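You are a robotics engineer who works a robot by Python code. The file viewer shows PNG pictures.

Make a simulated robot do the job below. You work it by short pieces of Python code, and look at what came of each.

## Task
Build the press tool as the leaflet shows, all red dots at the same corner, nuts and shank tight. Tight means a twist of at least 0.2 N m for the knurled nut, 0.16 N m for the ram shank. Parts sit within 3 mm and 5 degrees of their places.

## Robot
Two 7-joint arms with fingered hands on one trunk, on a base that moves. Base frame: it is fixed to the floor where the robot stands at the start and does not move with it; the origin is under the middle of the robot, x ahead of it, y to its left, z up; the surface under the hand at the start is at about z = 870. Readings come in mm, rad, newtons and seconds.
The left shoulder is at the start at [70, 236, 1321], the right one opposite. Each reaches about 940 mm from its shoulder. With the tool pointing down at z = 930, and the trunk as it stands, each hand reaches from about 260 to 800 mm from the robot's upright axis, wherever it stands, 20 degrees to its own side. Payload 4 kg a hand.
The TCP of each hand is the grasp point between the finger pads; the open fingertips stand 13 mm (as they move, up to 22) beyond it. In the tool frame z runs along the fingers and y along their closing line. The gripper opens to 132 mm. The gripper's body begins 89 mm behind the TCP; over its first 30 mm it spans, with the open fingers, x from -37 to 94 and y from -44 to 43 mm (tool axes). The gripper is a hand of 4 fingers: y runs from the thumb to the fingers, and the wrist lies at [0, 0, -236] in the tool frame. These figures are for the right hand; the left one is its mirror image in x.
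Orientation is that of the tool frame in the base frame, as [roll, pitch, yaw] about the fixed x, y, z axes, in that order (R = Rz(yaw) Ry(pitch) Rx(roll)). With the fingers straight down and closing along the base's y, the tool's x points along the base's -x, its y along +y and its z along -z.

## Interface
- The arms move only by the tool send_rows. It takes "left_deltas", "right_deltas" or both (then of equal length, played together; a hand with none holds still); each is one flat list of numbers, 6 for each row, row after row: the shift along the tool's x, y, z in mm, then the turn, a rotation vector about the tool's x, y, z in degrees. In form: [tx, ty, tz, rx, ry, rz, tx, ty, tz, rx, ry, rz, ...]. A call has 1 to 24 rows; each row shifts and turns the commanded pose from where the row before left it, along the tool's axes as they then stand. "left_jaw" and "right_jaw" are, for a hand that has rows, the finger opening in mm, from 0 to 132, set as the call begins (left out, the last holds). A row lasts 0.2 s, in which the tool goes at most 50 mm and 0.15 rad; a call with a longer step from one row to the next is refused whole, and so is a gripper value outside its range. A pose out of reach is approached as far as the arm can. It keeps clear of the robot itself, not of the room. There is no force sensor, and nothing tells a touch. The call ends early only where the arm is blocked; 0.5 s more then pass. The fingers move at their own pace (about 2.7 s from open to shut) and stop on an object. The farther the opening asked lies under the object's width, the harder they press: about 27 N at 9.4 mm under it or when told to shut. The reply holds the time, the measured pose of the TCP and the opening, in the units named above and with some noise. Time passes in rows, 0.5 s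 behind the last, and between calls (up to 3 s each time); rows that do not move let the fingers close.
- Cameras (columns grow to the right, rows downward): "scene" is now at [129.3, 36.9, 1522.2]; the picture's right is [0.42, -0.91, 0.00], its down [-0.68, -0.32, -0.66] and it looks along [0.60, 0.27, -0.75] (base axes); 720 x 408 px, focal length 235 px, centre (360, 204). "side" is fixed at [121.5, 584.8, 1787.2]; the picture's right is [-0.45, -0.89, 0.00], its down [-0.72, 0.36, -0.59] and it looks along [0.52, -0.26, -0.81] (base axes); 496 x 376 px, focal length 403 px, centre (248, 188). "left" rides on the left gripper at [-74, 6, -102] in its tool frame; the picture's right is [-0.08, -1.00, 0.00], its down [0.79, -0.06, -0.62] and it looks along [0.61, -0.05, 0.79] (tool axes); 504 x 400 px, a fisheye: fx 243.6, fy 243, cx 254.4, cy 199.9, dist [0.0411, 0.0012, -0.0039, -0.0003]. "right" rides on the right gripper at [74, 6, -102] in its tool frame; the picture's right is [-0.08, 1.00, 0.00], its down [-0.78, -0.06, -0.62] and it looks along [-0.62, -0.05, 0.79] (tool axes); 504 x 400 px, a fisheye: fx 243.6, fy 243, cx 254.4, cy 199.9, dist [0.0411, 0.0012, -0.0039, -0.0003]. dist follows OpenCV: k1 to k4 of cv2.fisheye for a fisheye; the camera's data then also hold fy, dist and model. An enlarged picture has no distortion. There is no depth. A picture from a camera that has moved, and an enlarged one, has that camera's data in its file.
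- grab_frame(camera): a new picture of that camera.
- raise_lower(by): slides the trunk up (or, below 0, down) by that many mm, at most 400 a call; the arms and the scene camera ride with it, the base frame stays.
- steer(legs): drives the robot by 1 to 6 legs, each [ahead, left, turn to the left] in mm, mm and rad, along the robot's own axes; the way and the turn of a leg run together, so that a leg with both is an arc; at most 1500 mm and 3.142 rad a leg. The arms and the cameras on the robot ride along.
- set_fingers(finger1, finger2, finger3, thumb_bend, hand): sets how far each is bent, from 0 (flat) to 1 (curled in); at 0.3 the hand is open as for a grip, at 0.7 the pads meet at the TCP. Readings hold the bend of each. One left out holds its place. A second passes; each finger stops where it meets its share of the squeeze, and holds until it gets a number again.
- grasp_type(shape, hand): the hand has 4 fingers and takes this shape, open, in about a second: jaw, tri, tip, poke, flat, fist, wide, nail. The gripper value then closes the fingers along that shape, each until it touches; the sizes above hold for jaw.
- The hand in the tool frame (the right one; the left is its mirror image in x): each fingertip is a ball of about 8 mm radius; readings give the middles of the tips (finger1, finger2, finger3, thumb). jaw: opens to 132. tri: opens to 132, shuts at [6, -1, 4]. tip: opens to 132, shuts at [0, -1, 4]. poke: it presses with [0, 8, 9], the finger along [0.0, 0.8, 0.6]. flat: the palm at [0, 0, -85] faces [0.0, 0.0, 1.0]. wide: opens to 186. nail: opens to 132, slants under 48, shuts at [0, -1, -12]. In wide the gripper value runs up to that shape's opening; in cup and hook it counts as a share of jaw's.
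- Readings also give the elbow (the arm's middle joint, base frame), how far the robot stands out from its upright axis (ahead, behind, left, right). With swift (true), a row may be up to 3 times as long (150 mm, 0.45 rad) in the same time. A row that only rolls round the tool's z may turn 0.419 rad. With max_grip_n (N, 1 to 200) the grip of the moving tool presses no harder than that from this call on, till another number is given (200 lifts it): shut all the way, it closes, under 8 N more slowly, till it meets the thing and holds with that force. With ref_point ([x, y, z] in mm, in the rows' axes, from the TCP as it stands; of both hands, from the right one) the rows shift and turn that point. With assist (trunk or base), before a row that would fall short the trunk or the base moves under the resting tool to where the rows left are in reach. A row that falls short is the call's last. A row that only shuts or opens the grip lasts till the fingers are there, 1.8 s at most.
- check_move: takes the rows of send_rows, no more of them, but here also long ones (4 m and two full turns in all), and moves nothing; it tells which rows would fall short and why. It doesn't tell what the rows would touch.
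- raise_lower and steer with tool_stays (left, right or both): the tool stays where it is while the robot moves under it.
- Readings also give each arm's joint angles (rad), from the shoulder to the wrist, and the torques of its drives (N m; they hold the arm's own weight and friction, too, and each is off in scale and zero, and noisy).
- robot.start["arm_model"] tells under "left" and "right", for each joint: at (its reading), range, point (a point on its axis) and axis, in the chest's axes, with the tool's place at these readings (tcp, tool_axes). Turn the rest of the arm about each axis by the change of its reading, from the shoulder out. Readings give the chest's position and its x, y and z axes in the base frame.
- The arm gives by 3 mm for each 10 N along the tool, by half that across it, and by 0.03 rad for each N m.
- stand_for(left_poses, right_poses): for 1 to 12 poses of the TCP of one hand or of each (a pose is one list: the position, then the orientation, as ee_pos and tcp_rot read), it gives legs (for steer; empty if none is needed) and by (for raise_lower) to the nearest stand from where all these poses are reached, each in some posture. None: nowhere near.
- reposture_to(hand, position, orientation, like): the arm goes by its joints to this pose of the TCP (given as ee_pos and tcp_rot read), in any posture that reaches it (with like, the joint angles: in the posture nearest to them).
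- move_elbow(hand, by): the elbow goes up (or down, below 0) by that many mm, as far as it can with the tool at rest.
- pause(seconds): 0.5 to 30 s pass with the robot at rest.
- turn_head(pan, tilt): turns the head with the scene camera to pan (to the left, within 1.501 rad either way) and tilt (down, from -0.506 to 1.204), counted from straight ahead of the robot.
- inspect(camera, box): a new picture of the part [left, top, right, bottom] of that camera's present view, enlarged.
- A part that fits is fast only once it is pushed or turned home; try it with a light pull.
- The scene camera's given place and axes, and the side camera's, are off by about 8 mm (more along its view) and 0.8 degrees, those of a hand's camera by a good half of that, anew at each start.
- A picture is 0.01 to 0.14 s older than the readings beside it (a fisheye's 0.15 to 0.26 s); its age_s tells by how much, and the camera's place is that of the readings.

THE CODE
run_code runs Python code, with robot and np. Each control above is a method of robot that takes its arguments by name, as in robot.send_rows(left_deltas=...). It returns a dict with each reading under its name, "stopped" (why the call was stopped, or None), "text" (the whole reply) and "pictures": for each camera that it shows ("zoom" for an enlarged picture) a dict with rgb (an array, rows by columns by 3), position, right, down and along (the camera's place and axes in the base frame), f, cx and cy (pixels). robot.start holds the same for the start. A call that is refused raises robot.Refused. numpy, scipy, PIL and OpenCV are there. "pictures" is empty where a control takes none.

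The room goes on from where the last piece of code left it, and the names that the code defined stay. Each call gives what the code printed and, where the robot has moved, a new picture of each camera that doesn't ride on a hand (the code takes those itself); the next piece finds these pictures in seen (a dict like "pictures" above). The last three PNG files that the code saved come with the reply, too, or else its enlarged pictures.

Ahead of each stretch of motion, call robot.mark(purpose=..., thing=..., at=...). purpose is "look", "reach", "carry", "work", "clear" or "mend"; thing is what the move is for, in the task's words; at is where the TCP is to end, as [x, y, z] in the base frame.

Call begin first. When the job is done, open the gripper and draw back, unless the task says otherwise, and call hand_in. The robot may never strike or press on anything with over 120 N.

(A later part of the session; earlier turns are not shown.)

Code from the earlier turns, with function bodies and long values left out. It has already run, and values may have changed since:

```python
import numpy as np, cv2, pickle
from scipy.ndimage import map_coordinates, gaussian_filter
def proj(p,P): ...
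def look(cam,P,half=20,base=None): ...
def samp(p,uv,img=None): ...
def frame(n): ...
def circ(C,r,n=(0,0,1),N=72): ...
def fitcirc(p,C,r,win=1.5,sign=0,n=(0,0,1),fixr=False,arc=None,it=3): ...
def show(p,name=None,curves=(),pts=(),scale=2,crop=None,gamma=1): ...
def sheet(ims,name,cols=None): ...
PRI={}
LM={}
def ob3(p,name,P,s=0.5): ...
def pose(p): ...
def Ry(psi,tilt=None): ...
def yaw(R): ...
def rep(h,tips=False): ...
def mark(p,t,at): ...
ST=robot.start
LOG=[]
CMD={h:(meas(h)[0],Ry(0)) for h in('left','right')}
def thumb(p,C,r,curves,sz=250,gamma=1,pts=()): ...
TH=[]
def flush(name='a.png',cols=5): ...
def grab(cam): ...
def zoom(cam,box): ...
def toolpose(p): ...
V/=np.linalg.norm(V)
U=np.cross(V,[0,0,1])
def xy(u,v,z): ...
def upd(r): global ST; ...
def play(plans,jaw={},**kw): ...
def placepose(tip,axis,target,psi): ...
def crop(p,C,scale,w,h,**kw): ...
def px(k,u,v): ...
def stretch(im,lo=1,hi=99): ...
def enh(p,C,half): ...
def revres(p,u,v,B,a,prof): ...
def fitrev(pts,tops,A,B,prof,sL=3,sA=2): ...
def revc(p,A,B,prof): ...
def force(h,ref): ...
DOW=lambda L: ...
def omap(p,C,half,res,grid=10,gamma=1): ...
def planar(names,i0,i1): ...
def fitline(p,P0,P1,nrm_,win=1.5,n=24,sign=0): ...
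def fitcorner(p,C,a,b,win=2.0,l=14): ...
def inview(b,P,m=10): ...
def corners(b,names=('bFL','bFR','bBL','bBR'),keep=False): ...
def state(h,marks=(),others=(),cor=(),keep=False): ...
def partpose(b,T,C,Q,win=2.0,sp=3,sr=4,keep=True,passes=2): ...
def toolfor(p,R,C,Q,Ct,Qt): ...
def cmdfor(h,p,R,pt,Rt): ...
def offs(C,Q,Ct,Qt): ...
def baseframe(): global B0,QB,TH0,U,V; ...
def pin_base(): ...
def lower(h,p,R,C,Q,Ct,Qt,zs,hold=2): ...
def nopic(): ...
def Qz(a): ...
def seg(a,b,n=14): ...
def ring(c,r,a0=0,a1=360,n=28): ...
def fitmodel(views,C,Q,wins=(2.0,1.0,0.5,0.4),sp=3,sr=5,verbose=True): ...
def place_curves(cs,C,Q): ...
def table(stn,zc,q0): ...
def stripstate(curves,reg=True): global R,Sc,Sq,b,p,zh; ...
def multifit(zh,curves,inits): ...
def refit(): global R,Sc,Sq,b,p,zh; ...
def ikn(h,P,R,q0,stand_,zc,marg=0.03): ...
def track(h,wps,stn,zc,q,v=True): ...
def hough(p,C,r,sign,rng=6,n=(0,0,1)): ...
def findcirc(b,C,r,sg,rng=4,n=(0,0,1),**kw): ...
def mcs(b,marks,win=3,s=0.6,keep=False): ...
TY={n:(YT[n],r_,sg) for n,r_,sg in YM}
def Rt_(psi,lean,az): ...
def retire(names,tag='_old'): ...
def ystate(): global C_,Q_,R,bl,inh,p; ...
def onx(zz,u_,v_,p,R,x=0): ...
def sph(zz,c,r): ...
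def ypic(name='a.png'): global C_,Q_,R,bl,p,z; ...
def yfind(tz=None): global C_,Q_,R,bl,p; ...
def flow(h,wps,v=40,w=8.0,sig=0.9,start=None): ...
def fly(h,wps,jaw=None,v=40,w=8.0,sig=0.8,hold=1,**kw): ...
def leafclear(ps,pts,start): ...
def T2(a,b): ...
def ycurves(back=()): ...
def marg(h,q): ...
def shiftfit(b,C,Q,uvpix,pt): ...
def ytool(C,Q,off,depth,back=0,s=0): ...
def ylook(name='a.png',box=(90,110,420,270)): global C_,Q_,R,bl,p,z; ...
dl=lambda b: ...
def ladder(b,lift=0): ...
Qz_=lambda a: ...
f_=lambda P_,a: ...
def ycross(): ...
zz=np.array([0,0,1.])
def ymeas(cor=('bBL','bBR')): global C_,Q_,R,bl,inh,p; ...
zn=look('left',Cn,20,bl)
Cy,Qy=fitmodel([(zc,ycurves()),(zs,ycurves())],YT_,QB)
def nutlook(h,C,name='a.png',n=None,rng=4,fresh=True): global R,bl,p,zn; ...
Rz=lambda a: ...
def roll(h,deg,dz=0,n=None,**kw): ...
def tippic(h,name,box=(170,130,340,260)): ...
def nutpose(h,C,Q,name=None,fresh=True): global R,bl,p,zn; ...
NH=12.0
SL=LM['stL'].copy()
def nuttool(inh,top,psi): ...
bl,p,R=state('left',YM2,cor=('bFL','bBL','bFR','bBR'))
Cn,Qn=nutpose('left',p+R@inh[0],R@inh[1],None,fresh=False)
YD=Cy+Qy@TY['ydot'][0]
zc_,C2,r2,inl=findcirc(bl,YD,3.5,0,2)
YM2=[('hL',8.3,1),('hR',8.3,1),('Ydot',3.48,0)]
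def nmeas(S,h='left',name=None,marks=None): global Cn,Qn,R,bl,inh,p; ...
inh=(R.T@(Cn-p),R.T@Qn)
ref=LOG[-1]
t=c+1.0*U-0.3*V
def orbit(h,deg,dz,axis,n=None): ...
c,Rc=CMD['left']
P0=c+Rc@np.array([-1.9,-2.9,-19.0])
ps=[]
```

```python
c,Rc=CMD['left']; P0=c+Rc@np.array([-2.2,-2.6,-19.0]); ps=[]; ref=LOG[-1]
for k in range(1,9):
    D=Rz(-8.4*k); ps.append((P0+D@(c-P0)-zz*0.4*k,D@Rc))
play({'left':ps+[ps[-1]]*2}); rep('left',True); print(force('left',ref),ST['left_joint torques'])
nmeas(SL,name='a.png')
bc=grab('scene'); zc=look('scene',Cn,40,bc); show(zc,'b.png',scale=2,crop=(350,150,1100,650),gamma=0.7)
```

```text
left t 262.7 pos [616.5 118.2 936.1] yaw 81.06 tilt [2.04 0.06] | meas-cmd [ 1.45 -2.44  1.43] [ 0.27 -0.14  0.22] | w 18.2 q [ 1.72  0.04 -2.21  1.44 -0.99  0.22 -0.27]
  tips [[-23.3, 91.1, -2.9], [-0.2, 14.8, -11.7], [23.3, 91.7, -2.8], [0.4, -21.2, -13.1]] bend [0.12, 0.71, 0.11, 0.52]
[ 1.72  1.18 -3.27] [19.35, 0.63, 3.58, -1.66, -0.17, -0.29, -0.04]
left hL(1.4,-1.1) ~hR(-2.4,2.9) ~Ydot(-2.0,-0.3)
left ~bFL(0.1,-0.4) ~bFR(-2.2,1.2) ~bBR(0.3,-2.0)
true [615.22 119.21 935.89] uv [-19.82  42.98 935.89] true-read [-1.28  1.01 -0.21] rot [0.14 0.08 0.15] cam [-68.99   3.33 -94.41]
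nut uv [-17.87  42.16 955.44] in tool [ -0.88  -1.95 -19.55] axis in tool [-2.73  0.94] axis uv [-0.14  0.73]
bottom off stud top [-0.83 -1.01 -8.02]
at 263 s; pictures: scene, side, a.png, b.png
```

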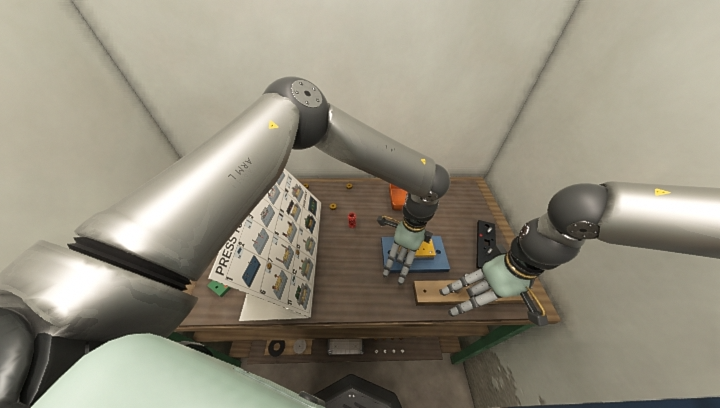

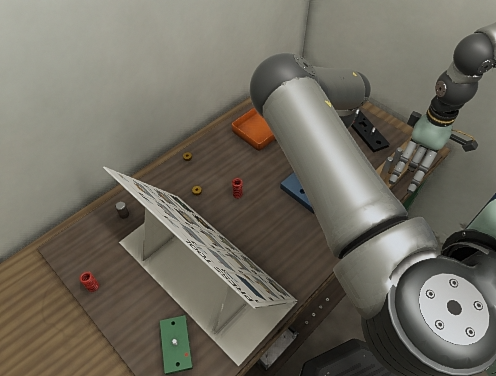

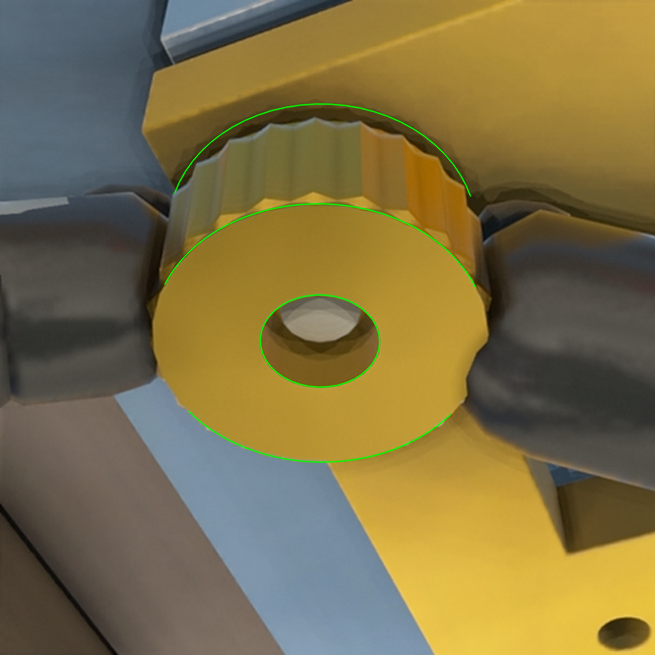

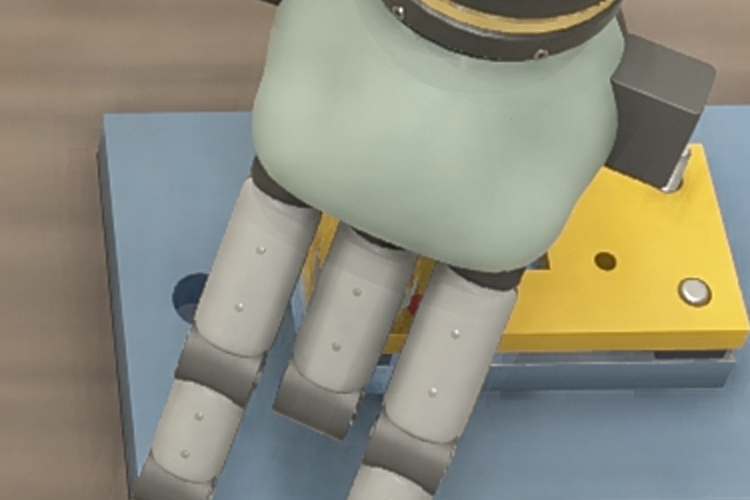

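```python
src='''
def studdepth(z,C,Q,rs=2.95,name=None):
    "how far the stud's end lies under the nut's top face"
    o=pose(z)[0]; img=gaussian_filter(z['rgb'].astype(np.float32),(1,1,0)); n=Q[:,2]; best=[]
    a,b=frame(n); t=np.linspace(0,2*np.pi,72,endpoint=False); D=np.outer(np.cos(t),a)+np.outer(np.sin(t),b); sd=np.cross(n,o-C); sd/=np.linalg.norm(sd)
    for d in np.arange(-4,4.5,0.05):
        for s in np.arange(-0.8,0.81,0.1):
            c=C-n*d+sd*s; P=c+rs*D
            ok=np.ones(len(t),bool)
            if d>0: H=P+(o-P)*(d/((o-P)@n))[:,None]; ok=np.linalg.norm(H-C,axis=1)<4.15
            if ok.sum()<20: continue
            g=np.linalg.norm(samp(z,proj(z,(c+(rs-.12)*D)[ok]),img)-samp(z,proj(z,(c+(rs+.12)*D)[ok]),img),axis=-1)
            best.append((np.sqrt(g).mean(),d,s))
    sc,d,s=max(best); print('stud under top %.2f side %.1f score %.1f'%(d,s,sc))
    return d,circ(C-n*d+sd*s,rs,n)
'''
exec(src); open('lib14.py','a').write(src)
d0,cu=studdepth(zn,Cn,Qn); i1=crop(zn,Cn,2,400,400,curves=[cu])
c,Rc=CMD['left']; c=c+zz*2.0; P0=c+Rc@np.array([-1.9,-2.1,-19.5]); ps=[]
for k in range(1,18):
    D=Rz(-8.5*k); ps.append((P0+D@(c-P0)-zz*0.04*k,D@Rc))
play({'left':ps+[ps[-1]]*2}); rep('left',True); print(force('left',ref),ST['left_joint torques'])
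nmeas(SL,name='b.png'); d1,cu=studdepth(zn,Cn,Qn); i2=crop(zn,Cn,2,400,400,curves=[cu]); sheet([i1,i2],'a.png')
```

```text
stud under top 3.60 side -0.0 score 8.7
left t 266.6 pos [618.2 123.5 934.5] yaw -63.44 tilt [-1.04 -1.39] | meas-cmd [-0.73 -0.26 -1.49] [ 0.29 -0.2   0.22] | w 17.6 q [ 1.8   0.04 -2.35  1.52 -0.79  0.24 -2.7 ]
  tips [[-23.3, 91.1, -2.9], [-0.2, 14.8, -11.7], [23.3, 91.7, -2.8], [0.4, -21.2, -13.1]] bend [0.12, 0.71, 0.11, 0.52]
[ 1.03 -0.62 -4.92] [18.26, -0.64, 4.1, -1.49, 0.03, 0.3, -0.03]
left ~hL(0.3,-0.0) Ydot(-1.1,1.2)
left ~bFL(-1.7,2.2) ~bBL(0.2,0.6)
true [618.68 122.74 934.01] uv [-15.43  45.27 934.01] true-read [ 0.48 -0.76 -0.49] rot [-0.02 -0.03  0.23] cam [-69.06   3.32 -94.35]
nut uv [-17.58  44.49 953.55] in tool [ -0.99  -1.97 -19.55] axis in tool [-1.63  0.82] axis uv [ 0.03 -0.04]
bottom off stud top [-0.58  1.48 -9.91]
stud under top 3.10 side -0.0 score 9.7
at 267 s; pictures: scene, side, b.png, a.png
```

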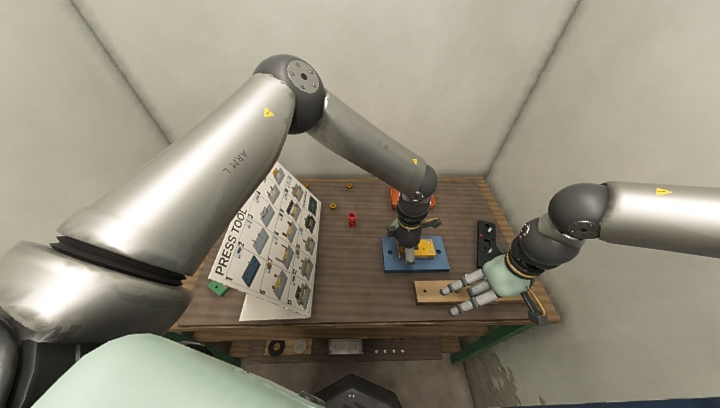

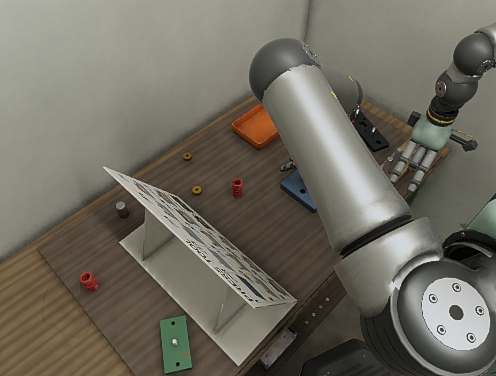

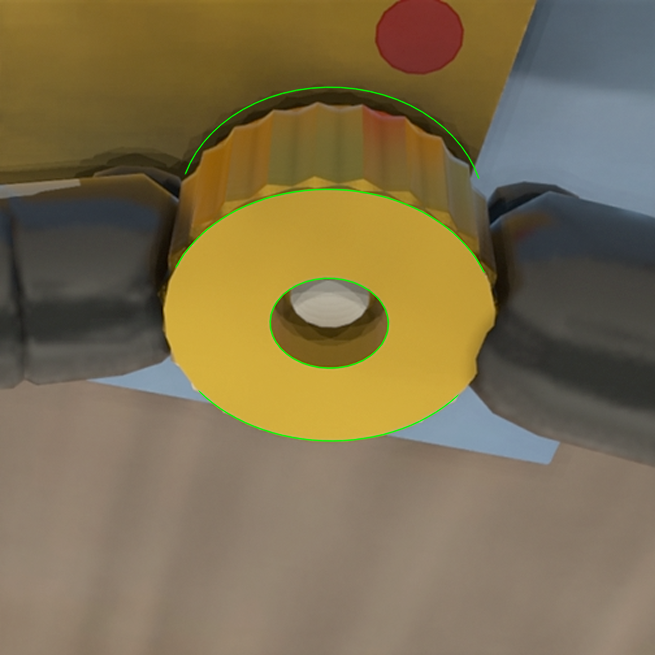

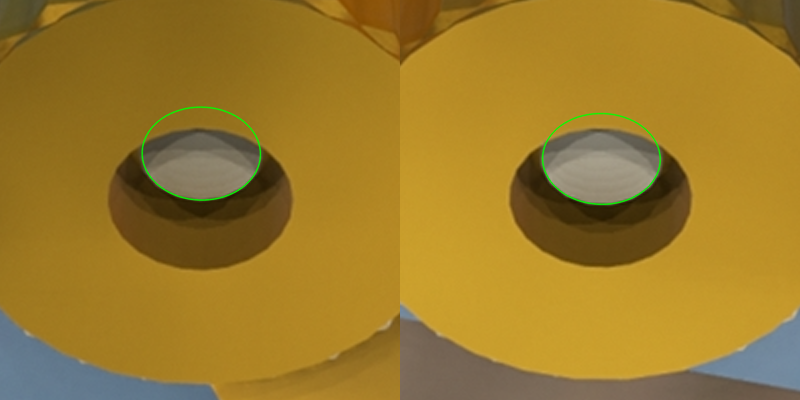

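```python
RF=12.24
exec(open('lib14.py').read().replace('4.45','4.39').replace('RF=12.4','RF=12.24'))
c,Rc=CMD['left']
play({'left':[(c,Rc)]*3},{'left':36},max_grip_n=200)
pc,Rc2=cmdfor('left',p,R,np.r_[SL[:2],956],Ry(yaw(R)))
ps=[(c+(pc-c)*0.45,Rc),(pc,Rc2)]; CMD_=CMD['left']; CMD['left']=ps[-1]; ps+=roll('left',-167); CMD['left']=CMD_
play({'left':ps+[ps[-1]]}); rep('left',True)
bl=grab('left'); p,R=toolpose(bl); Cn,Qn=nutpose('left',np.r_[SL[:2],954.6],np.eye(3),fresh=False); A1=R.T@(Cn-p); d1,cu=studdepth(zn,Cn,Qn)
ps=roll('left',-150); play({'left':ps+[ps[-1]]}); rep('left',True); print(ST["left joints allow a turn about the tool's z of"])
bl=grab('left'); p,R=toolpose(bl); Cn,Qn=nutpose('left',np.r_[SL[:2],954.6],np.eye(3),'a.png',fresh=False); A2=R.T@(Cn-p); d1,cu=studdepth(zn,Cn,Qn)
```

```text
left t 271.0 pos [618.2 119.4 955.2] yaw 103.91 tilt [-0.2  -0.14] | meas-cmd [ 0.06 -1.74 -2.78] [ 0.07 -0.38  0.56] | w 36.0 q [ 1.58  0.17 -1.92  1.44 -1.23  0.05 -0.01]
  tips [[-23.0, 102.1, -11.5], [1.0, 25.9, -11.2], [23.7, 102.6, -13.4], [0.2, -27.6, -12.8]] bend [0.01, 0.64, 0.01, 0.46]
nut uv [-17.03  42.37 953.94] in tool [-0.13  0.11  1.26] axis in tool [0.11 0.17] axis uv [-0.01  0.09]
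stud under top 3.10 side -0.0 score 10.1
left t 273.0 pos [617.8 120.6 955.2] yaw -106.38 tilt [-0.23  0.22] | meas-cmd [-0.34 -0.54 -2.78] [ 0.04 -0.01  0.28] | w 36.0 q [ 1.56  0.18 -1.86  1.43 -1.28  0.03  2.58]
  tips [[-23.0, 102.1, -11.5], [1.0, 25.9, -11.2], [23.7, 102.6, -13.4], [0.2, -27.6, -12.8]] bend [0.01, 0.64, 0.01, 0.46]
[5.934, -0.524]
nut uv [-15.66  43.7  954.59] in tool [0.88 0.95 0.6 ] axis in tool [-0.08 -0.11] axis uv [0.05 0.15]
stud under top 3.05 side -0.0 score 9.3
at 273 s; pictures: scene, side, a.png
```

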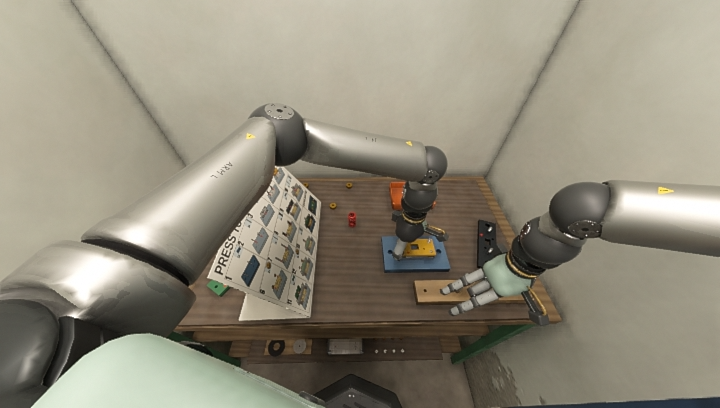

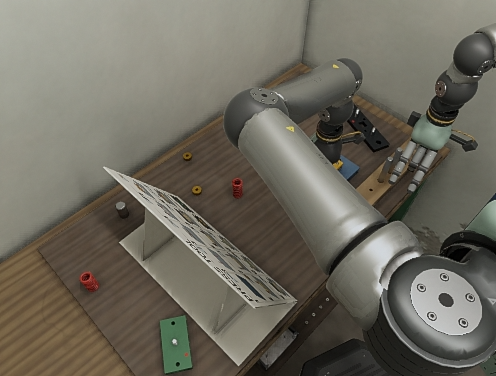

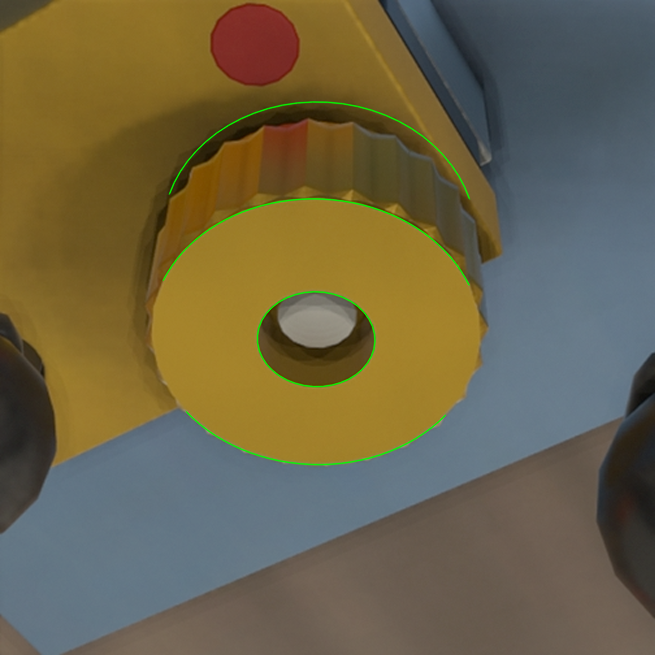

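```python
r=upd(robot.grasp_type(shape='jaw',hand='left'))
c,Rc=CMD['left']; t=c+R@np.array([0.5,0.5,0]); t[2]=c[2]-(A2[2]+3.3)
CMD_=CMD['left']; ps=[(c+(t-c)*k/3,Rc@Rz(-14*k/3)) for k in (1,2,3)]
play({'left':ps+[ps[-1]]*10},{'left':16}); rep('left',True)
bl=grab('left'); p,R=toolpose(bl); i1=tippic('left',None,(170,110,340,280))
ref=LOG[-1]
ps=roll('left',338,1.15); play({'left':ps+[ps[-1]]}); rep('left',True); print(force('left',ref),ST['left_joint torques'])
bl=grab('left'); p,R=toolpose(bl); i2=tippic('left',None,(170,110,340,280)); sheet([i1,i2],'a.png')
Cn,Qn=nutpose('left',p+R@np.array([0,0,-3.]),np.eye(3),None,fresh=False); d1,cu=studdepth(zn,Cn,Qn)
```

```text
left t 277.0 pos [618.2 120.4 952.3] yaw -92.62 tilt [-0.01 -0.21] | meas-cmd [-0.56 -1.08 -1.78] [ 0.26 -0.44  0.03] | w 17.6 q [ 1.53  0.18 -1.82  1.41 -1.3  -0.01  2.81]
  tips [[-22.8, 9.7, 5.1], [0.7, 16.5, 5.8], [21.9, 9.1, 3.8], [0.1, -21.2, 3.1]] bend [0.7, 0.65, 0.7, 0.62]
left t 280.7 pos [619.3 121.5 950.2] yaw -70.57 tilt [-0.08  0.07] | meas-cmd [ 0.55  0.03 -2.73] [ 0.19 -0.17  0.09] | w 16.6 q [ 1.83  0.03 -2.33  1.51 -0.83  0.3  -2.83]
  tips [[-22.8, 9.7, 5.1], [0.7, 16.5, 5.8], [23.3, 9.6, 5.2], [-1.0, -21.7, 3.1]] bend [0.69, 0.65, 0.69, 0.62]
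[ 4.07 -2.93 -3.81] [19.21, -1.22, 5.8, -1.74, 0.72, 0.29, 0.02]
nut uv [-16.88  43.91 953.7 ] in tool [ 0.05 -1.65 -3.5 ] axis in tool [-0.11 -0.02] axis uv [-0.04 -0.04]
stud under top 2.00 side -0.0 score 10.8
at 281 s; pictures: scene, side, a.png
```

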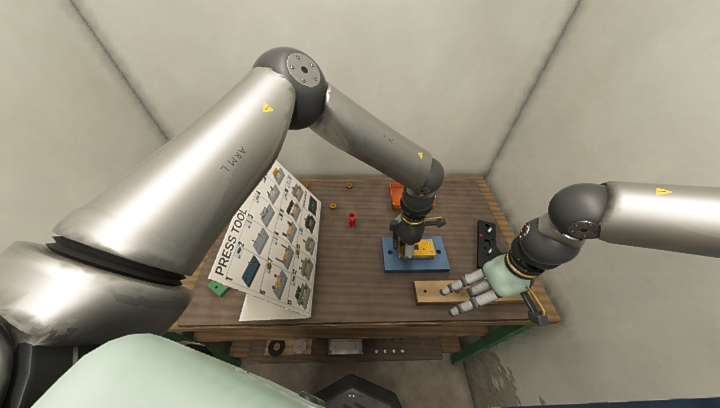

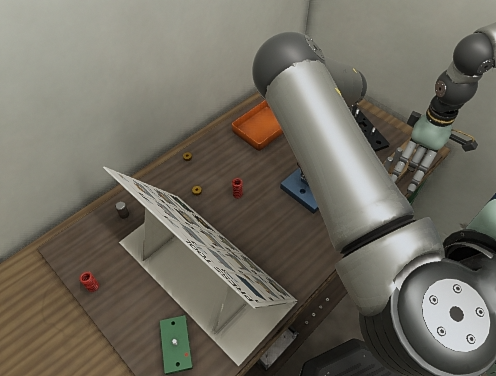

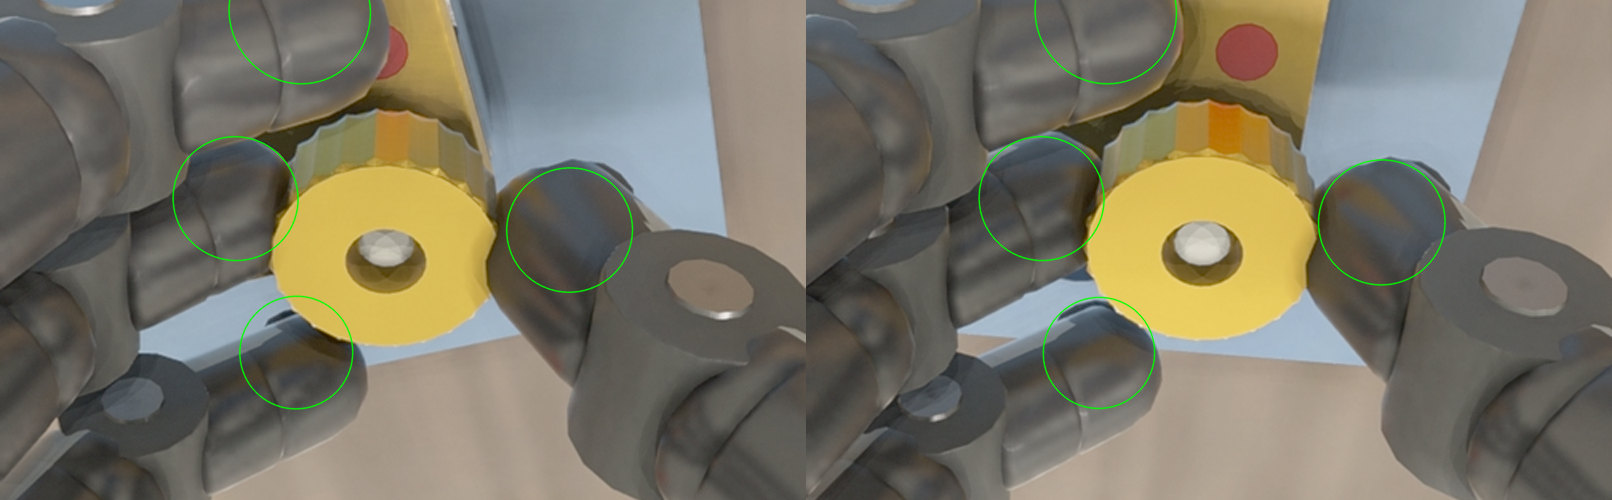

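```python
src='''
def stroke(h,deg=338,up=1.1,down=1.1,jopen=36,jshut=16,back=None,**kw):
    ps=[CMD[h]]*2+roll(h,-(back or deg),-up); play({h:ps},{h:jopen},max_grip_n=200)
    ps=[CMD[h]]*3+roll(h,deg,down); play({h:ps+[ps[-1]]},{h:jshut},**kw)
def nutnow(h,name=None,rs=2.95):
    global bl,p,R,Cn,Qn,nin
    bl=grab(h); p,R=toolpose(bl); Cn,Qn=nutpose(h,p+R@nin,np.eye(3),name,fresh=False); nin=R.T@(Cn-p)
    d,cu=studdepth(zn,Cn,Qn,rs); print('   w',ST[h+'_gripper_width'],'j7',ST[h+'_joint angles'][6],'tq7',ST[h+'_joint torques'][6],'tips',ST[h+'_fingertips'][1],ST[h+'_fingertips'][3]); return d
'''
exec(src); open('lib14.py','a').write(src)
nin=R.T@(Cn-p)
for k,up in enumerate((0.4,1.0,1.1)):
    stroke('left',up=up); nin=nin+[0,0,up]; d=nutnow('left')
rep('left',True); sheet([tippic('left',None,(170,110,340,280))],'a.png')
```

```text
nut uv [-16.6   43.22 951.96] in tool [ 0.75  0.61 -3.36] axis in tool [-0.05  0.11] axis uv [0.03 0.25]
stud under top 0.90 side -0.0 score 11.6
   w 18.5 j7 -2.833 tq7 0.02 tips [0.4, 18.0, 5.6] [-0.3, -18.9, 2.3]
nut uv [-17.73  43.94 950.86] in tool [ 0.6   0.54 -2.37] axis in tool [-0.23 -0.14] axis uv [0.06 0.26]
stud under top -0.15 side -0.0 score 11.3
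   w 17.0 j7 -2.838 tq7 0.02 tips [-0.5, 17.7, 5.0] [-0.4, -19.4, 4.3]
nut uv [-16.79  44.48 950.62] in tool [ 0.77 -0.22 -2.03] axis in tool [-0.21 -0.07] axis uv [0.23 0.12]
stud under top -1.20 side -0.0 score 11.3
   w 18.0 j7 -2.838 tq7 -0.05 tips [0.0, 15.5, 5.6] [0.5, -18.8, 4.3]
left t 310.1 pos [618.1 120.9 948.6] yaw -70.39 tilt [-0.22  0.26] | meas-cmd [-0.65 -0.57 -3.53] [0.06 0.03 0.26] | w 18.0 q [ 1.82  0.03 -2.33  1.51 -0.83  0.29 -2.84]
  tips [[-22.3, 15.6, 5.4], [0.0, 15.5, 5.6], [23.0, 15.1, 4.0], [0.5, -18.8, 4.3]] bend [0.66, 0.65, 0.66, 0.64]
at 310 s; pictures: scene, side, a.png
```

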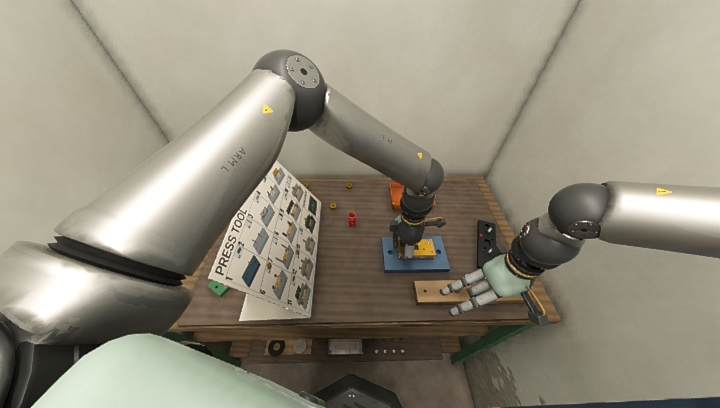

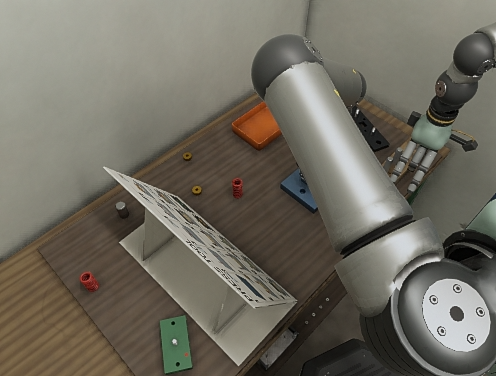

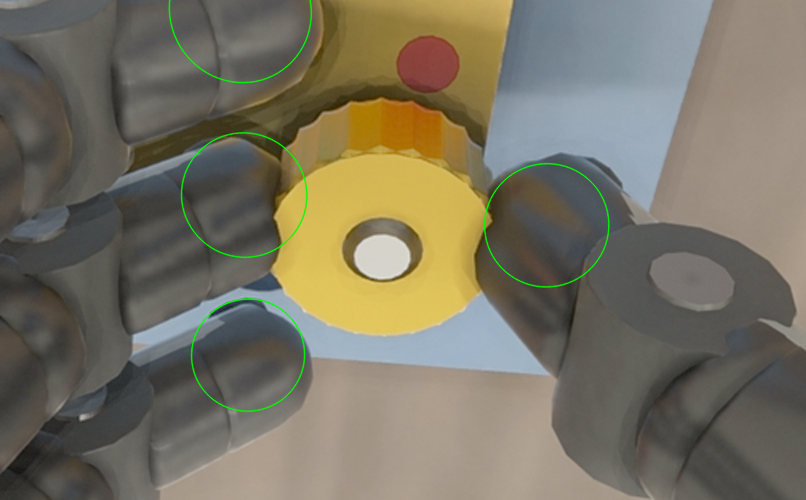

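```python
stroke('left',up=1.1,down=1.0,jshut=8); nin=nin+[0,0,1.0]; d=nutnow('left')
rep('left',True); sheet([tippic('left',None,(170,110,340,280))],'a.png')
```

```text
nut uv [-16.81  42.54 951.55] in tool [ 3.31  1.41 -2.98] axis in tool [ 0.1  -3.01] axis uv [-2.64  0.51]
stud under top -1.65 side 0.5 score 10.9
   w 10.2 j7 -2.833 tq7 -0.08 tips [0.6, 15.2, 5.3] [0.3, -13.7, 2.2]
left t 319.7 pos [618.  116.1 948.6] yaw -70.51 tilt [-0.49  0.35] | meas-cmd [-0.75 -5.37 -3.63] [-0.21  0.11  0.14] | w 10.2 q [ 1.82  0.03 -2.33  1.5  -0.82  0.3  -2.83]
  tips [[-22.8, 7.5, 3.5], [0.6, 15.2, 5.3], [23.4, 7.4, 4.8], [0.3, -13.7, 2.2]] bend [0.71, 0.66, 0.71, 0.67]
at 320 s; pictures: scene, side, a.png
```

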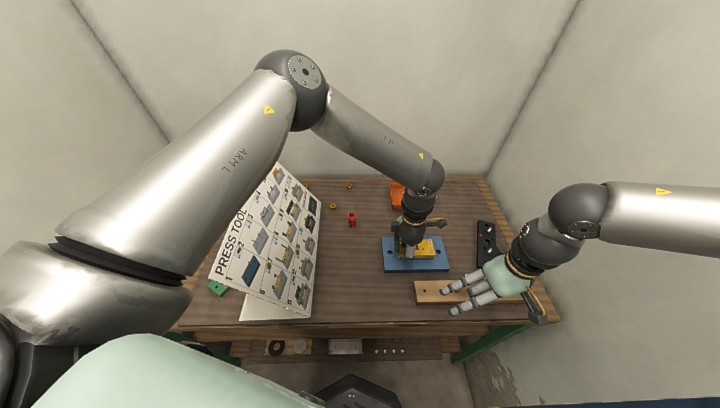

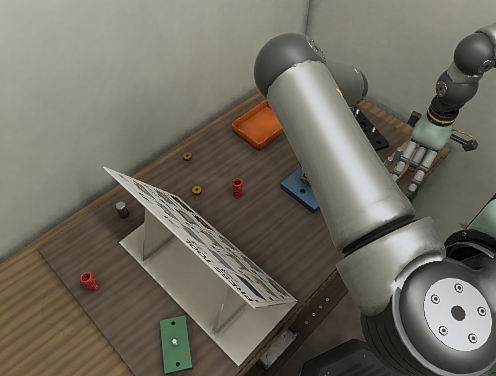

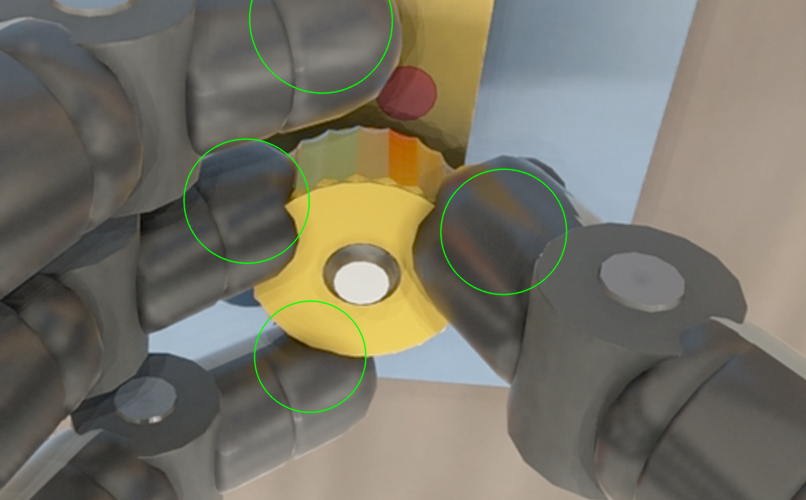

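```python
print([(L['time_s'],L['left_joint torques'][6]) for L in LOG[-16:]])
ps=[CMD['left']]*3+roll('left',-330,-0.6); play({'left':ps+[ps[-1]]},{'left':38}); rep('left',True)
nin=np.array([0.5,0,-1.0]); d=nutnow('left','a.png')
bc=grab('scene'); mcs(bc,[('hL',8.3,1),('hR',8.3,1)]); corners(bc)
zc=look('scene',Cn,40,bc); show(zc,'b.png',scale=2,crop=(350,150,1100,650),gamma=0.7)
```

```text
[(262.7, -0.04), (266.6, -0.03), (268.7, 0.01), (271.0, -0.04), (273.0, -0.04), (273.9, -0.01), (277.0, -0.01), (280.7, 0.02), (285.6, -0.07), (290.5, 0.02), (295.4, -0.05), (300.3, 0.02), (305.2, -0.01), (310.1, -0.05), (315.0, -0.04), (319.7, -0.08)]
left t 324.8 pos [618.9 121.2 947.7] yaw -100.36 tilt [-0.15 -0.18] | meas-cmd [ 0.15 -0.27 -5.13] [ 0.12 -0.42  0.29] | w 39.5 q [ 1.53  0.18 -1.85  1.42 -1.28  0.    2.67]
  tips [[-23.0, 26.5, 5.1], [-0.2, 27.5, 5.1], [23.7, 30.1, 6.4], [0.0, -28.7, 2.9]] bend [0.59, 0.58, 0.56, 0.58]
nut uv [-16.88  44.24 949.17] in tool [-0.12 -1.26 -1.48] axis in tool [0.05 0.24] axis uv [-0.01  0.25]
stud under top -1.45 side -0.0 score 10.9
   w 39.5 j7 2.672 tq7 -0.03 tips [-0.2, 27.5, 5.1] [0.0, -28.7, 2.9]
scene hL(-0.1,0.1) hR(0.0,0.2)
scene ~bFL(-0.0,0.2) ~bFR(-0.4,-0.1) ~bBL(-0.2,0.3) ~bBR(3.2,-1.1)
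at 325 s; pictures: scene, side, a.png, b.png
```

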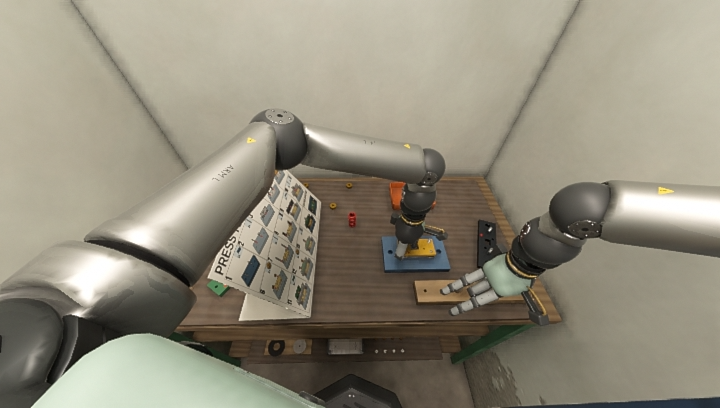

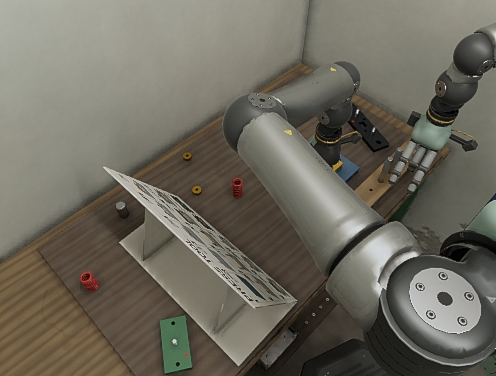

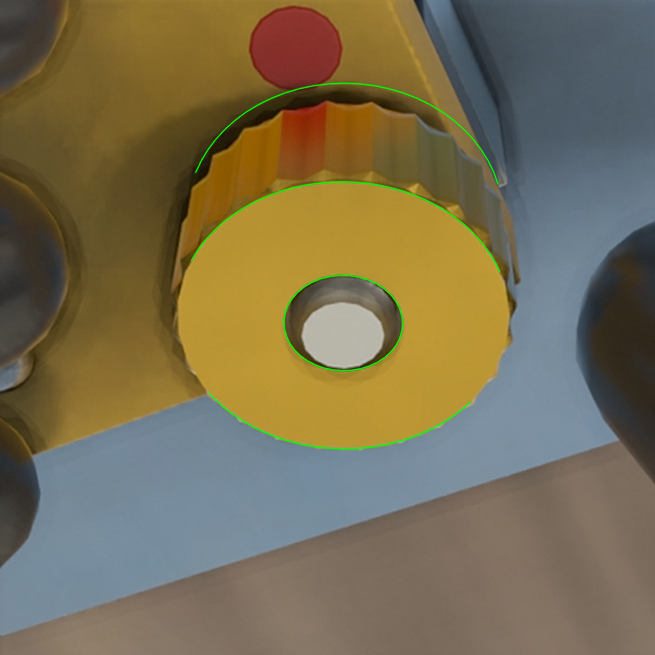

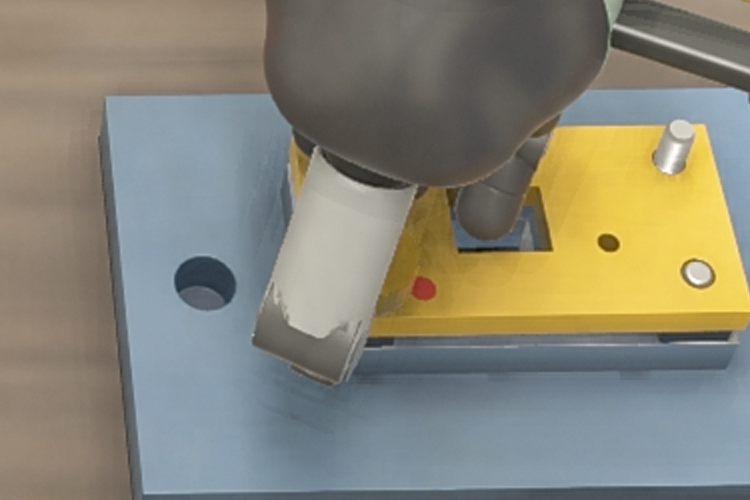

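```python
zw=look('left',Cn-zz*10,45,bl)
Cy0=Cy.copy(); Cy0[:2]+= (Cn-SL)[:2]; 
cs=[ring(TY['ydot'][0],3.48),seg([-28,-5,0],[-28,28,0]),seg([0,55,0],[18,55,0]),ring(TY['yp2'][0],2.85)]
br=grab('right'); zr=look('right',Cn,35,br)
sheet([show(zw,None,scale=1.6,gamma=0.7,curves=place_curves(ycurves(),Cy0+zz*(Cn[2]-950.0),Qy)),show(zr,None,scale=1.6,gamma=0.7)],'a.png')
```

```text
at 325 s; pictures: a.png
```

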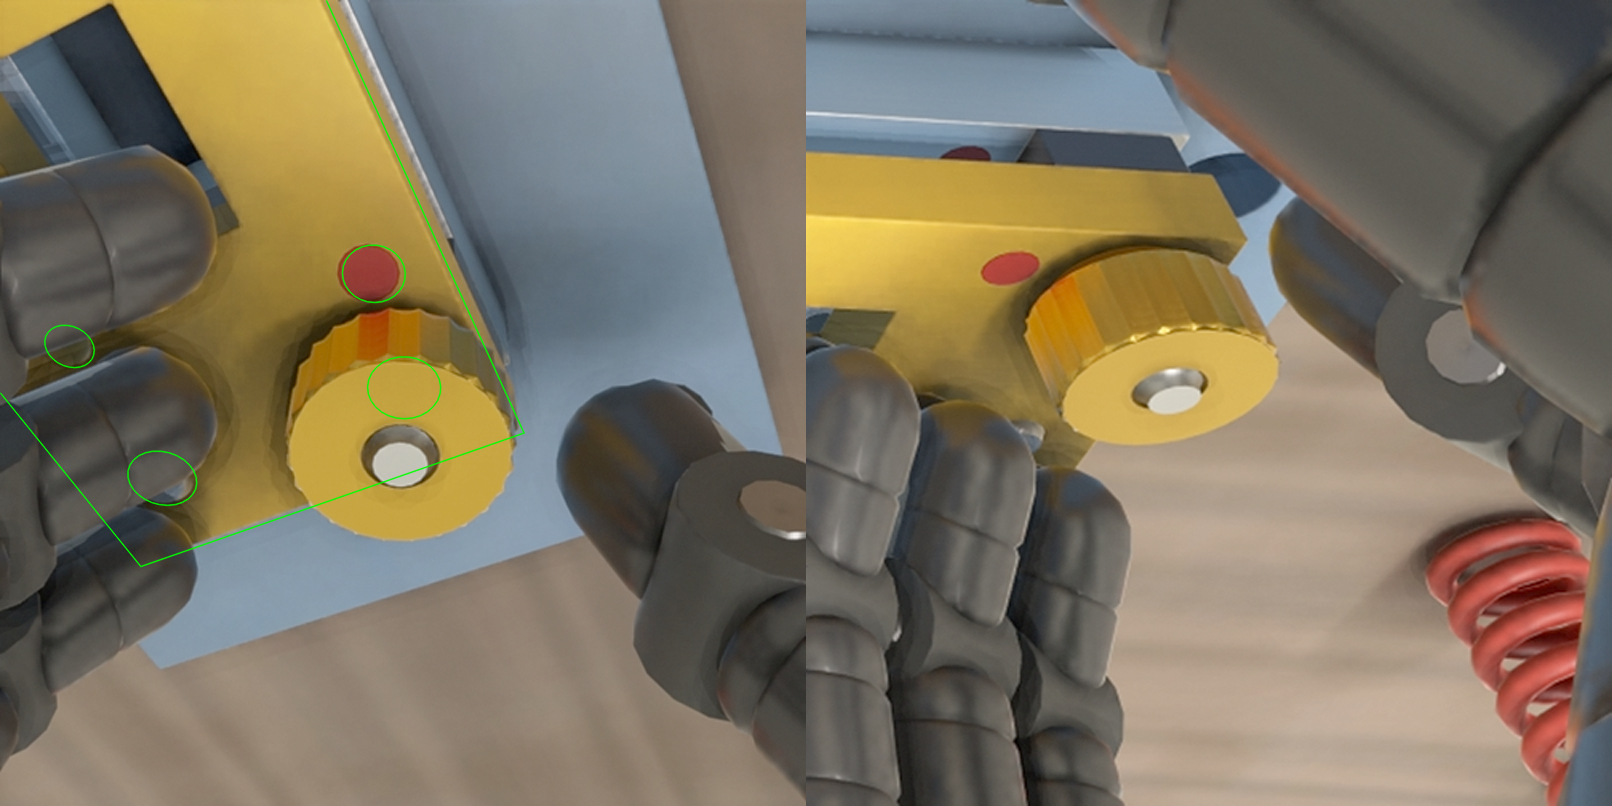

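```python
src='''
def knurl(z,C,Q=np.eye(3),dz=-10.6,span=48):
    "turn of the knurl (degrees, anticlockwise from above, modulo 15) from its lower outline"
    o=pose(z)[0]; a0=np.arctan2(o[1]-C[1],o[0]-C[0]); t=a0+np.radians(np.arange(-span,span,0.5)); rr=np.linspace(11.3,14.3,61)
    P=C+np.array([0,0,dz])+np.stack([np.cos(t),np.sin(t),0*t],1)[:,None,:]*rr[None,:,None]
    I=samp(z,proj(z,P.reshape(-1,3)).reshape(len(t),-1,2),gaussian_filter(z['rgb'].astype(np.float32),(.8,.8,0)))
    g=np.linalg.norm(np.gradient(I,axis=1),axis=-1); w=np.clip(g-0.6*g.max(1,keepdims=True),0,None); e=(w*rr).sum(1)/w.sum(1)
    e=np.clip(e-np.polyval(np.polyfit(t-a0,e,2),t-a0),-.6,.6); k=np.array([abs((e*np.exp(-1j*n*t)).mean()) for n in range(16,34)]); c=(e*np.exp(-24j*t)).mean()
    return (np.degrees(-np.angle(c))/24)%15,2*abs(c),16+int(k.argmax())
def twist(h,label=''):
    global bl,p,R,Cn,zn,nin
    bl=grab(h); p,R=toolpose(bl); C=p+R@nin; zn=look(h,C,24,bl); C=hough(zn,C,4.39,0,4); C,r,e,i=fitcirc(zn,C,4.39,0.6,0); Cn=C; nin=R.T@(C-p)
    ph,am,n=knurl(zn,C); t=ST[h+'_fingertips']
    print(label,'yaw %.1f (cmd %.1f)'%(yaw(R),yaw(CMD[h][1])),'tq7 %.2f'%ST[h+'_joint torques'][6],'knurl %.1f (%.2f,%d)'%(ph,am,n),'nut in tool',nin.round(1),'tips y',t[1][1],t[3][1],'x',t[1][0],t[3][0],'outer',t[0][1],t[2][1])
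    TH.append(thumb(zn,C,14,[],sz=260,gamma=0.7))
'''
exec(src); open('lib14.py','a').write(src); TH.clear()
twist('left','open')
play({'left':[CMD['left']]*8},{'left':0},max_grip_n=200); twist('left','shut')
for k in range(3):
    play({'left':roll('left',10)}); twist('left','+%d'%(10*k+10))
flush('a.png',5)
```

```text
open yaw -100.3 (cmd -100.7) tq7 -0.03 knurl 14.1 (0.17,23) nut in tool [-0.3 -1.3 -1.5] tips y 27.5 -28.7 x -0.2 0.0 outer 26.5 30.1
shut yaw -100.7 (cmd -100.7) tq7 -0.06 knurl 12.6 (0.16,16) nut in tool [ 1.1  3.3 -1.5] tips y 18.1 -10.2 x -0.2 -0.1 outer -7.2 12.7
+10 yaw -110.2 (cmd -110.7) tq7 -0.23 knurl 13.6 (0.19,16) nut in tool [ 3.8  6.7 -1.6] tips y 18.2 -7.2 x -0.2 -0.5 outer -8.6 11.6
+20 yaw -120.2 (cmd -120.7) tq7 -0.22 knurl 11.2 (0.10,17) nut in tool [ 5.7  6.  -1.6] tips y 18.2 -6.2 x -0.2 0.0 outer -8.6 11.6
+30 yaw -130.1 (cmd -130.7) tq7 -0.26 knurl 4.0 (0.19,25) nut in tool [ 7.9  4.8 -1.6] tips y 16.9 -7.8 x -0.1 0.3 outer -8.6 11.6
at 330 s; pictures: scene, side, a.png
```

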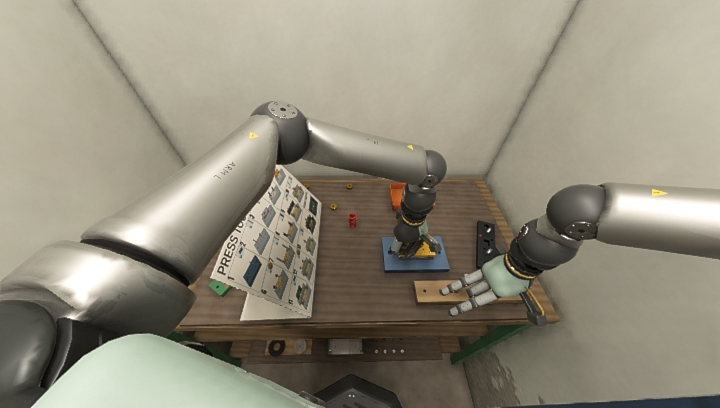

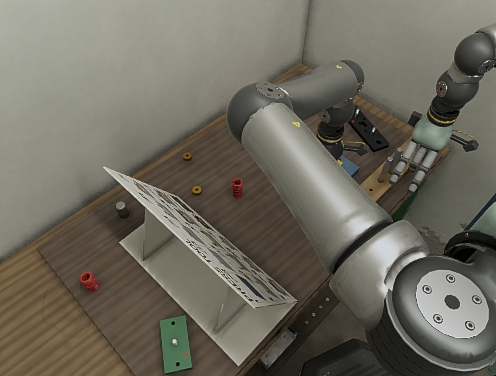

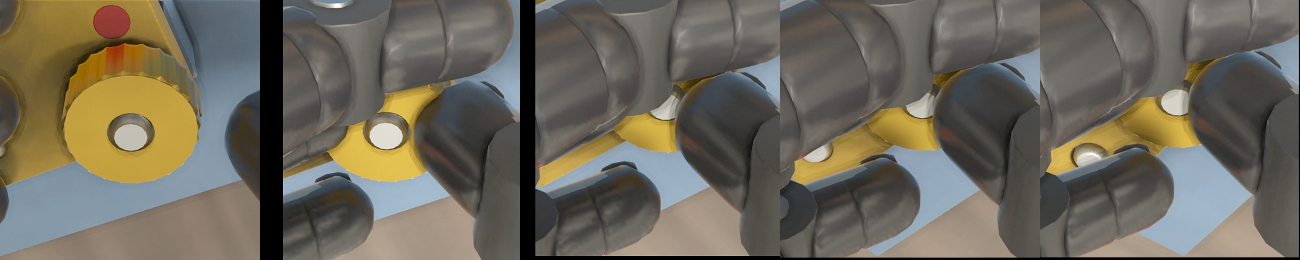

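```python
rep('left',True); print(force('left',LOG[-5]))
z=zoom('left',[150,100,360,290]); i1=show(z,None,scale=1.6,gamma=0.6,curves=[sph(z,p+R@np.array(t),7) for t in ST['left_fingertips']]+[circ(np.r_[SL[:2],950],13)])
br=grab('right'); zr=look('right',np.r_[SL[:2],945],35,br); sheet([i1,show(zr,None,scale=1.6,gamma=0.6)],'a.png')
bs=grab('scene'); zs=look('scene',np.r_[SL[:2],945],35,bs); show(zs,'b.png',scale=1.6,gamma=0.6,crop=(250,50,900,600))
```

```text
left t 329.8 pos [613.6 118.2 954.8] yaw -129.99 tilt [-0.25  0.78] | meas-cmd [-5.15 -3.27  1.97] [0.03 0.54 0.67] | w 9.4 q [ 1.58  0.16 -1.92  1.42 -1.23  0.07  2.18]
  tips [[-23.6, -8.6, -1.5], [-0.1, 16.9, 6.5], [23.0, 11.6, 1.0], [0.3, -7.8, -0.5]] bend [0.78, 0.64, 0.7, 0.68]
[ 17.45  -1.52 -15.12]
at 330 s; pictures: a.png, b.png
```

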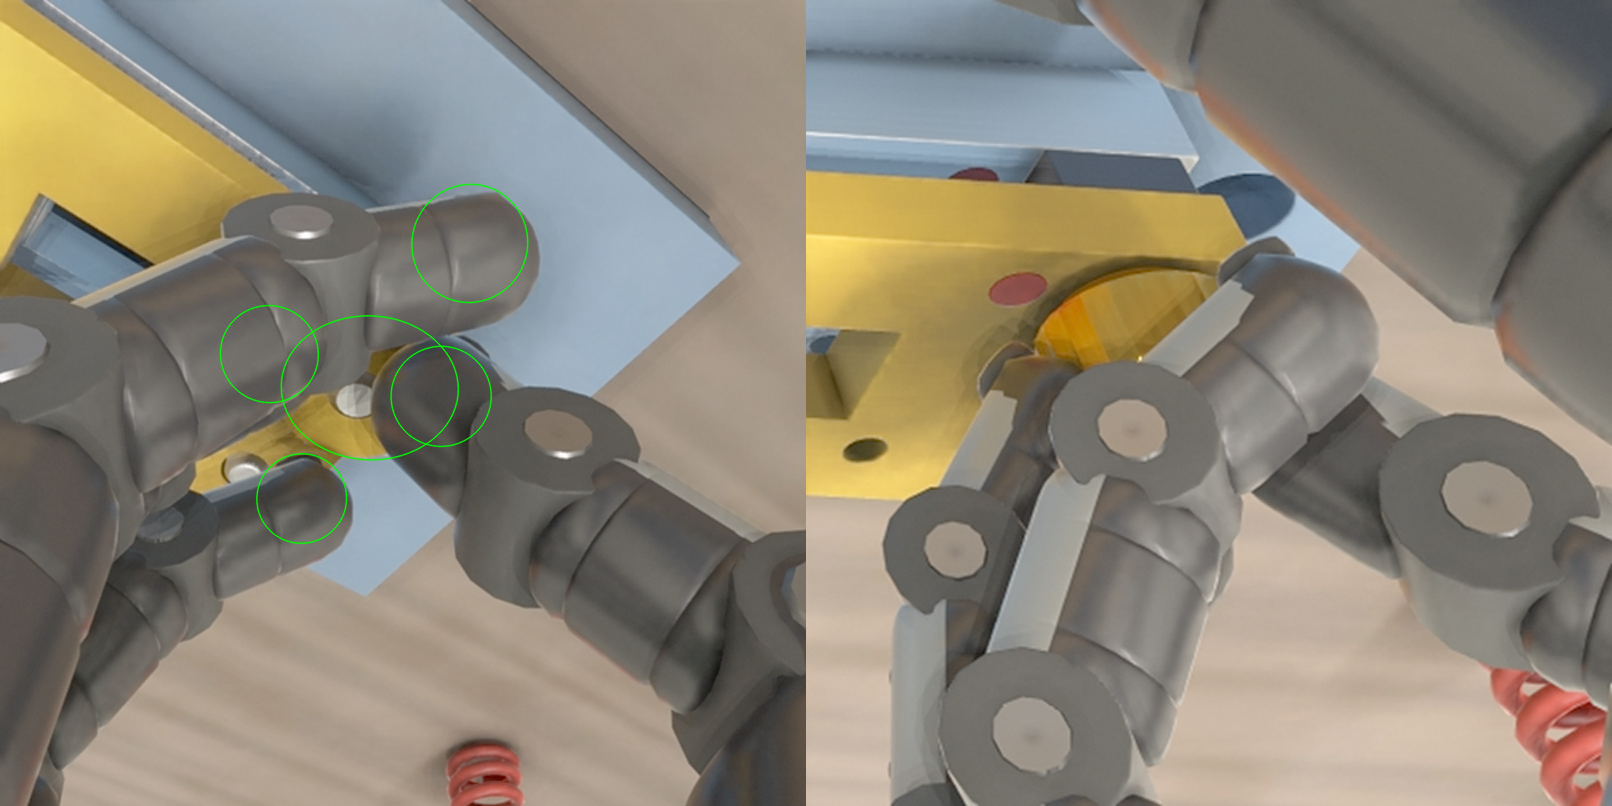

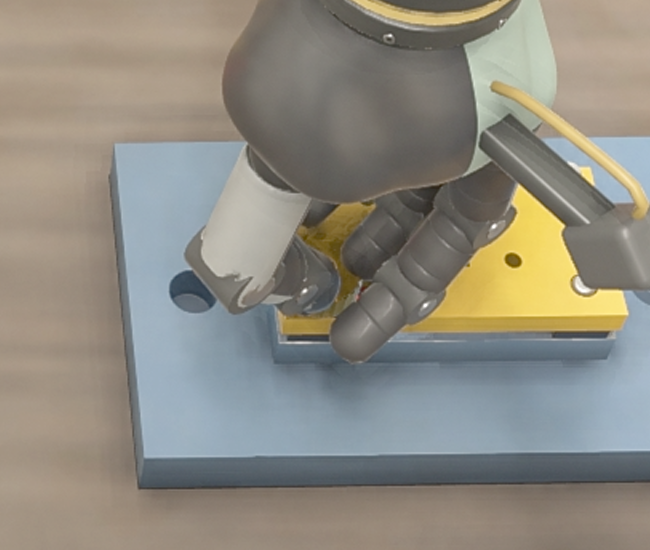

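```python
c,Rc=CMD['left']
play({'left':[(c+zz*3,Rc)]*4},{'left':44})
ps=roll('left',100,-4); play({'left':ps})
r=upd(robot.grasp_type(shape='nail',hand='left'))
play({'left':[CMD['left']]},{'left':38}); r=upd(robot.pause(seconds=0.8)); rep('left',True)
nin=np.array([0,0,6.0]); d=nutnow('left','a.png'); print(knurl(zn,Cn))
```

```text
left t 336.7 pos [617.5 119.8 955.8] yaw 129.58 tilt [-0.13  0.16] | meas-cmd [-1.27 -1.69 -4.03] [ 0.14 -0.08  0.23] | w 38.5 q [ 1.77  0.08 -2.22  1.49 -0.95  0.25  0.59]
  tips [[-22.6, 101.7, -12.6], [-0.3, 27.1, -11.5], [22.8, 100.3, -9.1], [0.0, -28.7, -12.7]] bend [0.01, 0.63, 0.02, 0.45]
nut uv [-17.56  42.7  949.88] in tool [0.12 0.1  5.92] axis in tool [-0.34  0.47] axis uv [-0.26  0.13]
stud under top -1.20 side -0.0 score 10.2
   w 38.5 j7 0.592 tq7 -0.04 tips [-0.3, 27.1, -11.5] [0.0, -28.7, -12.7]
(np.float64(0.3520724884175011), np.float64(0.06314229212808453), 16)
at 337 s; pictures: scene, side, a.png
```

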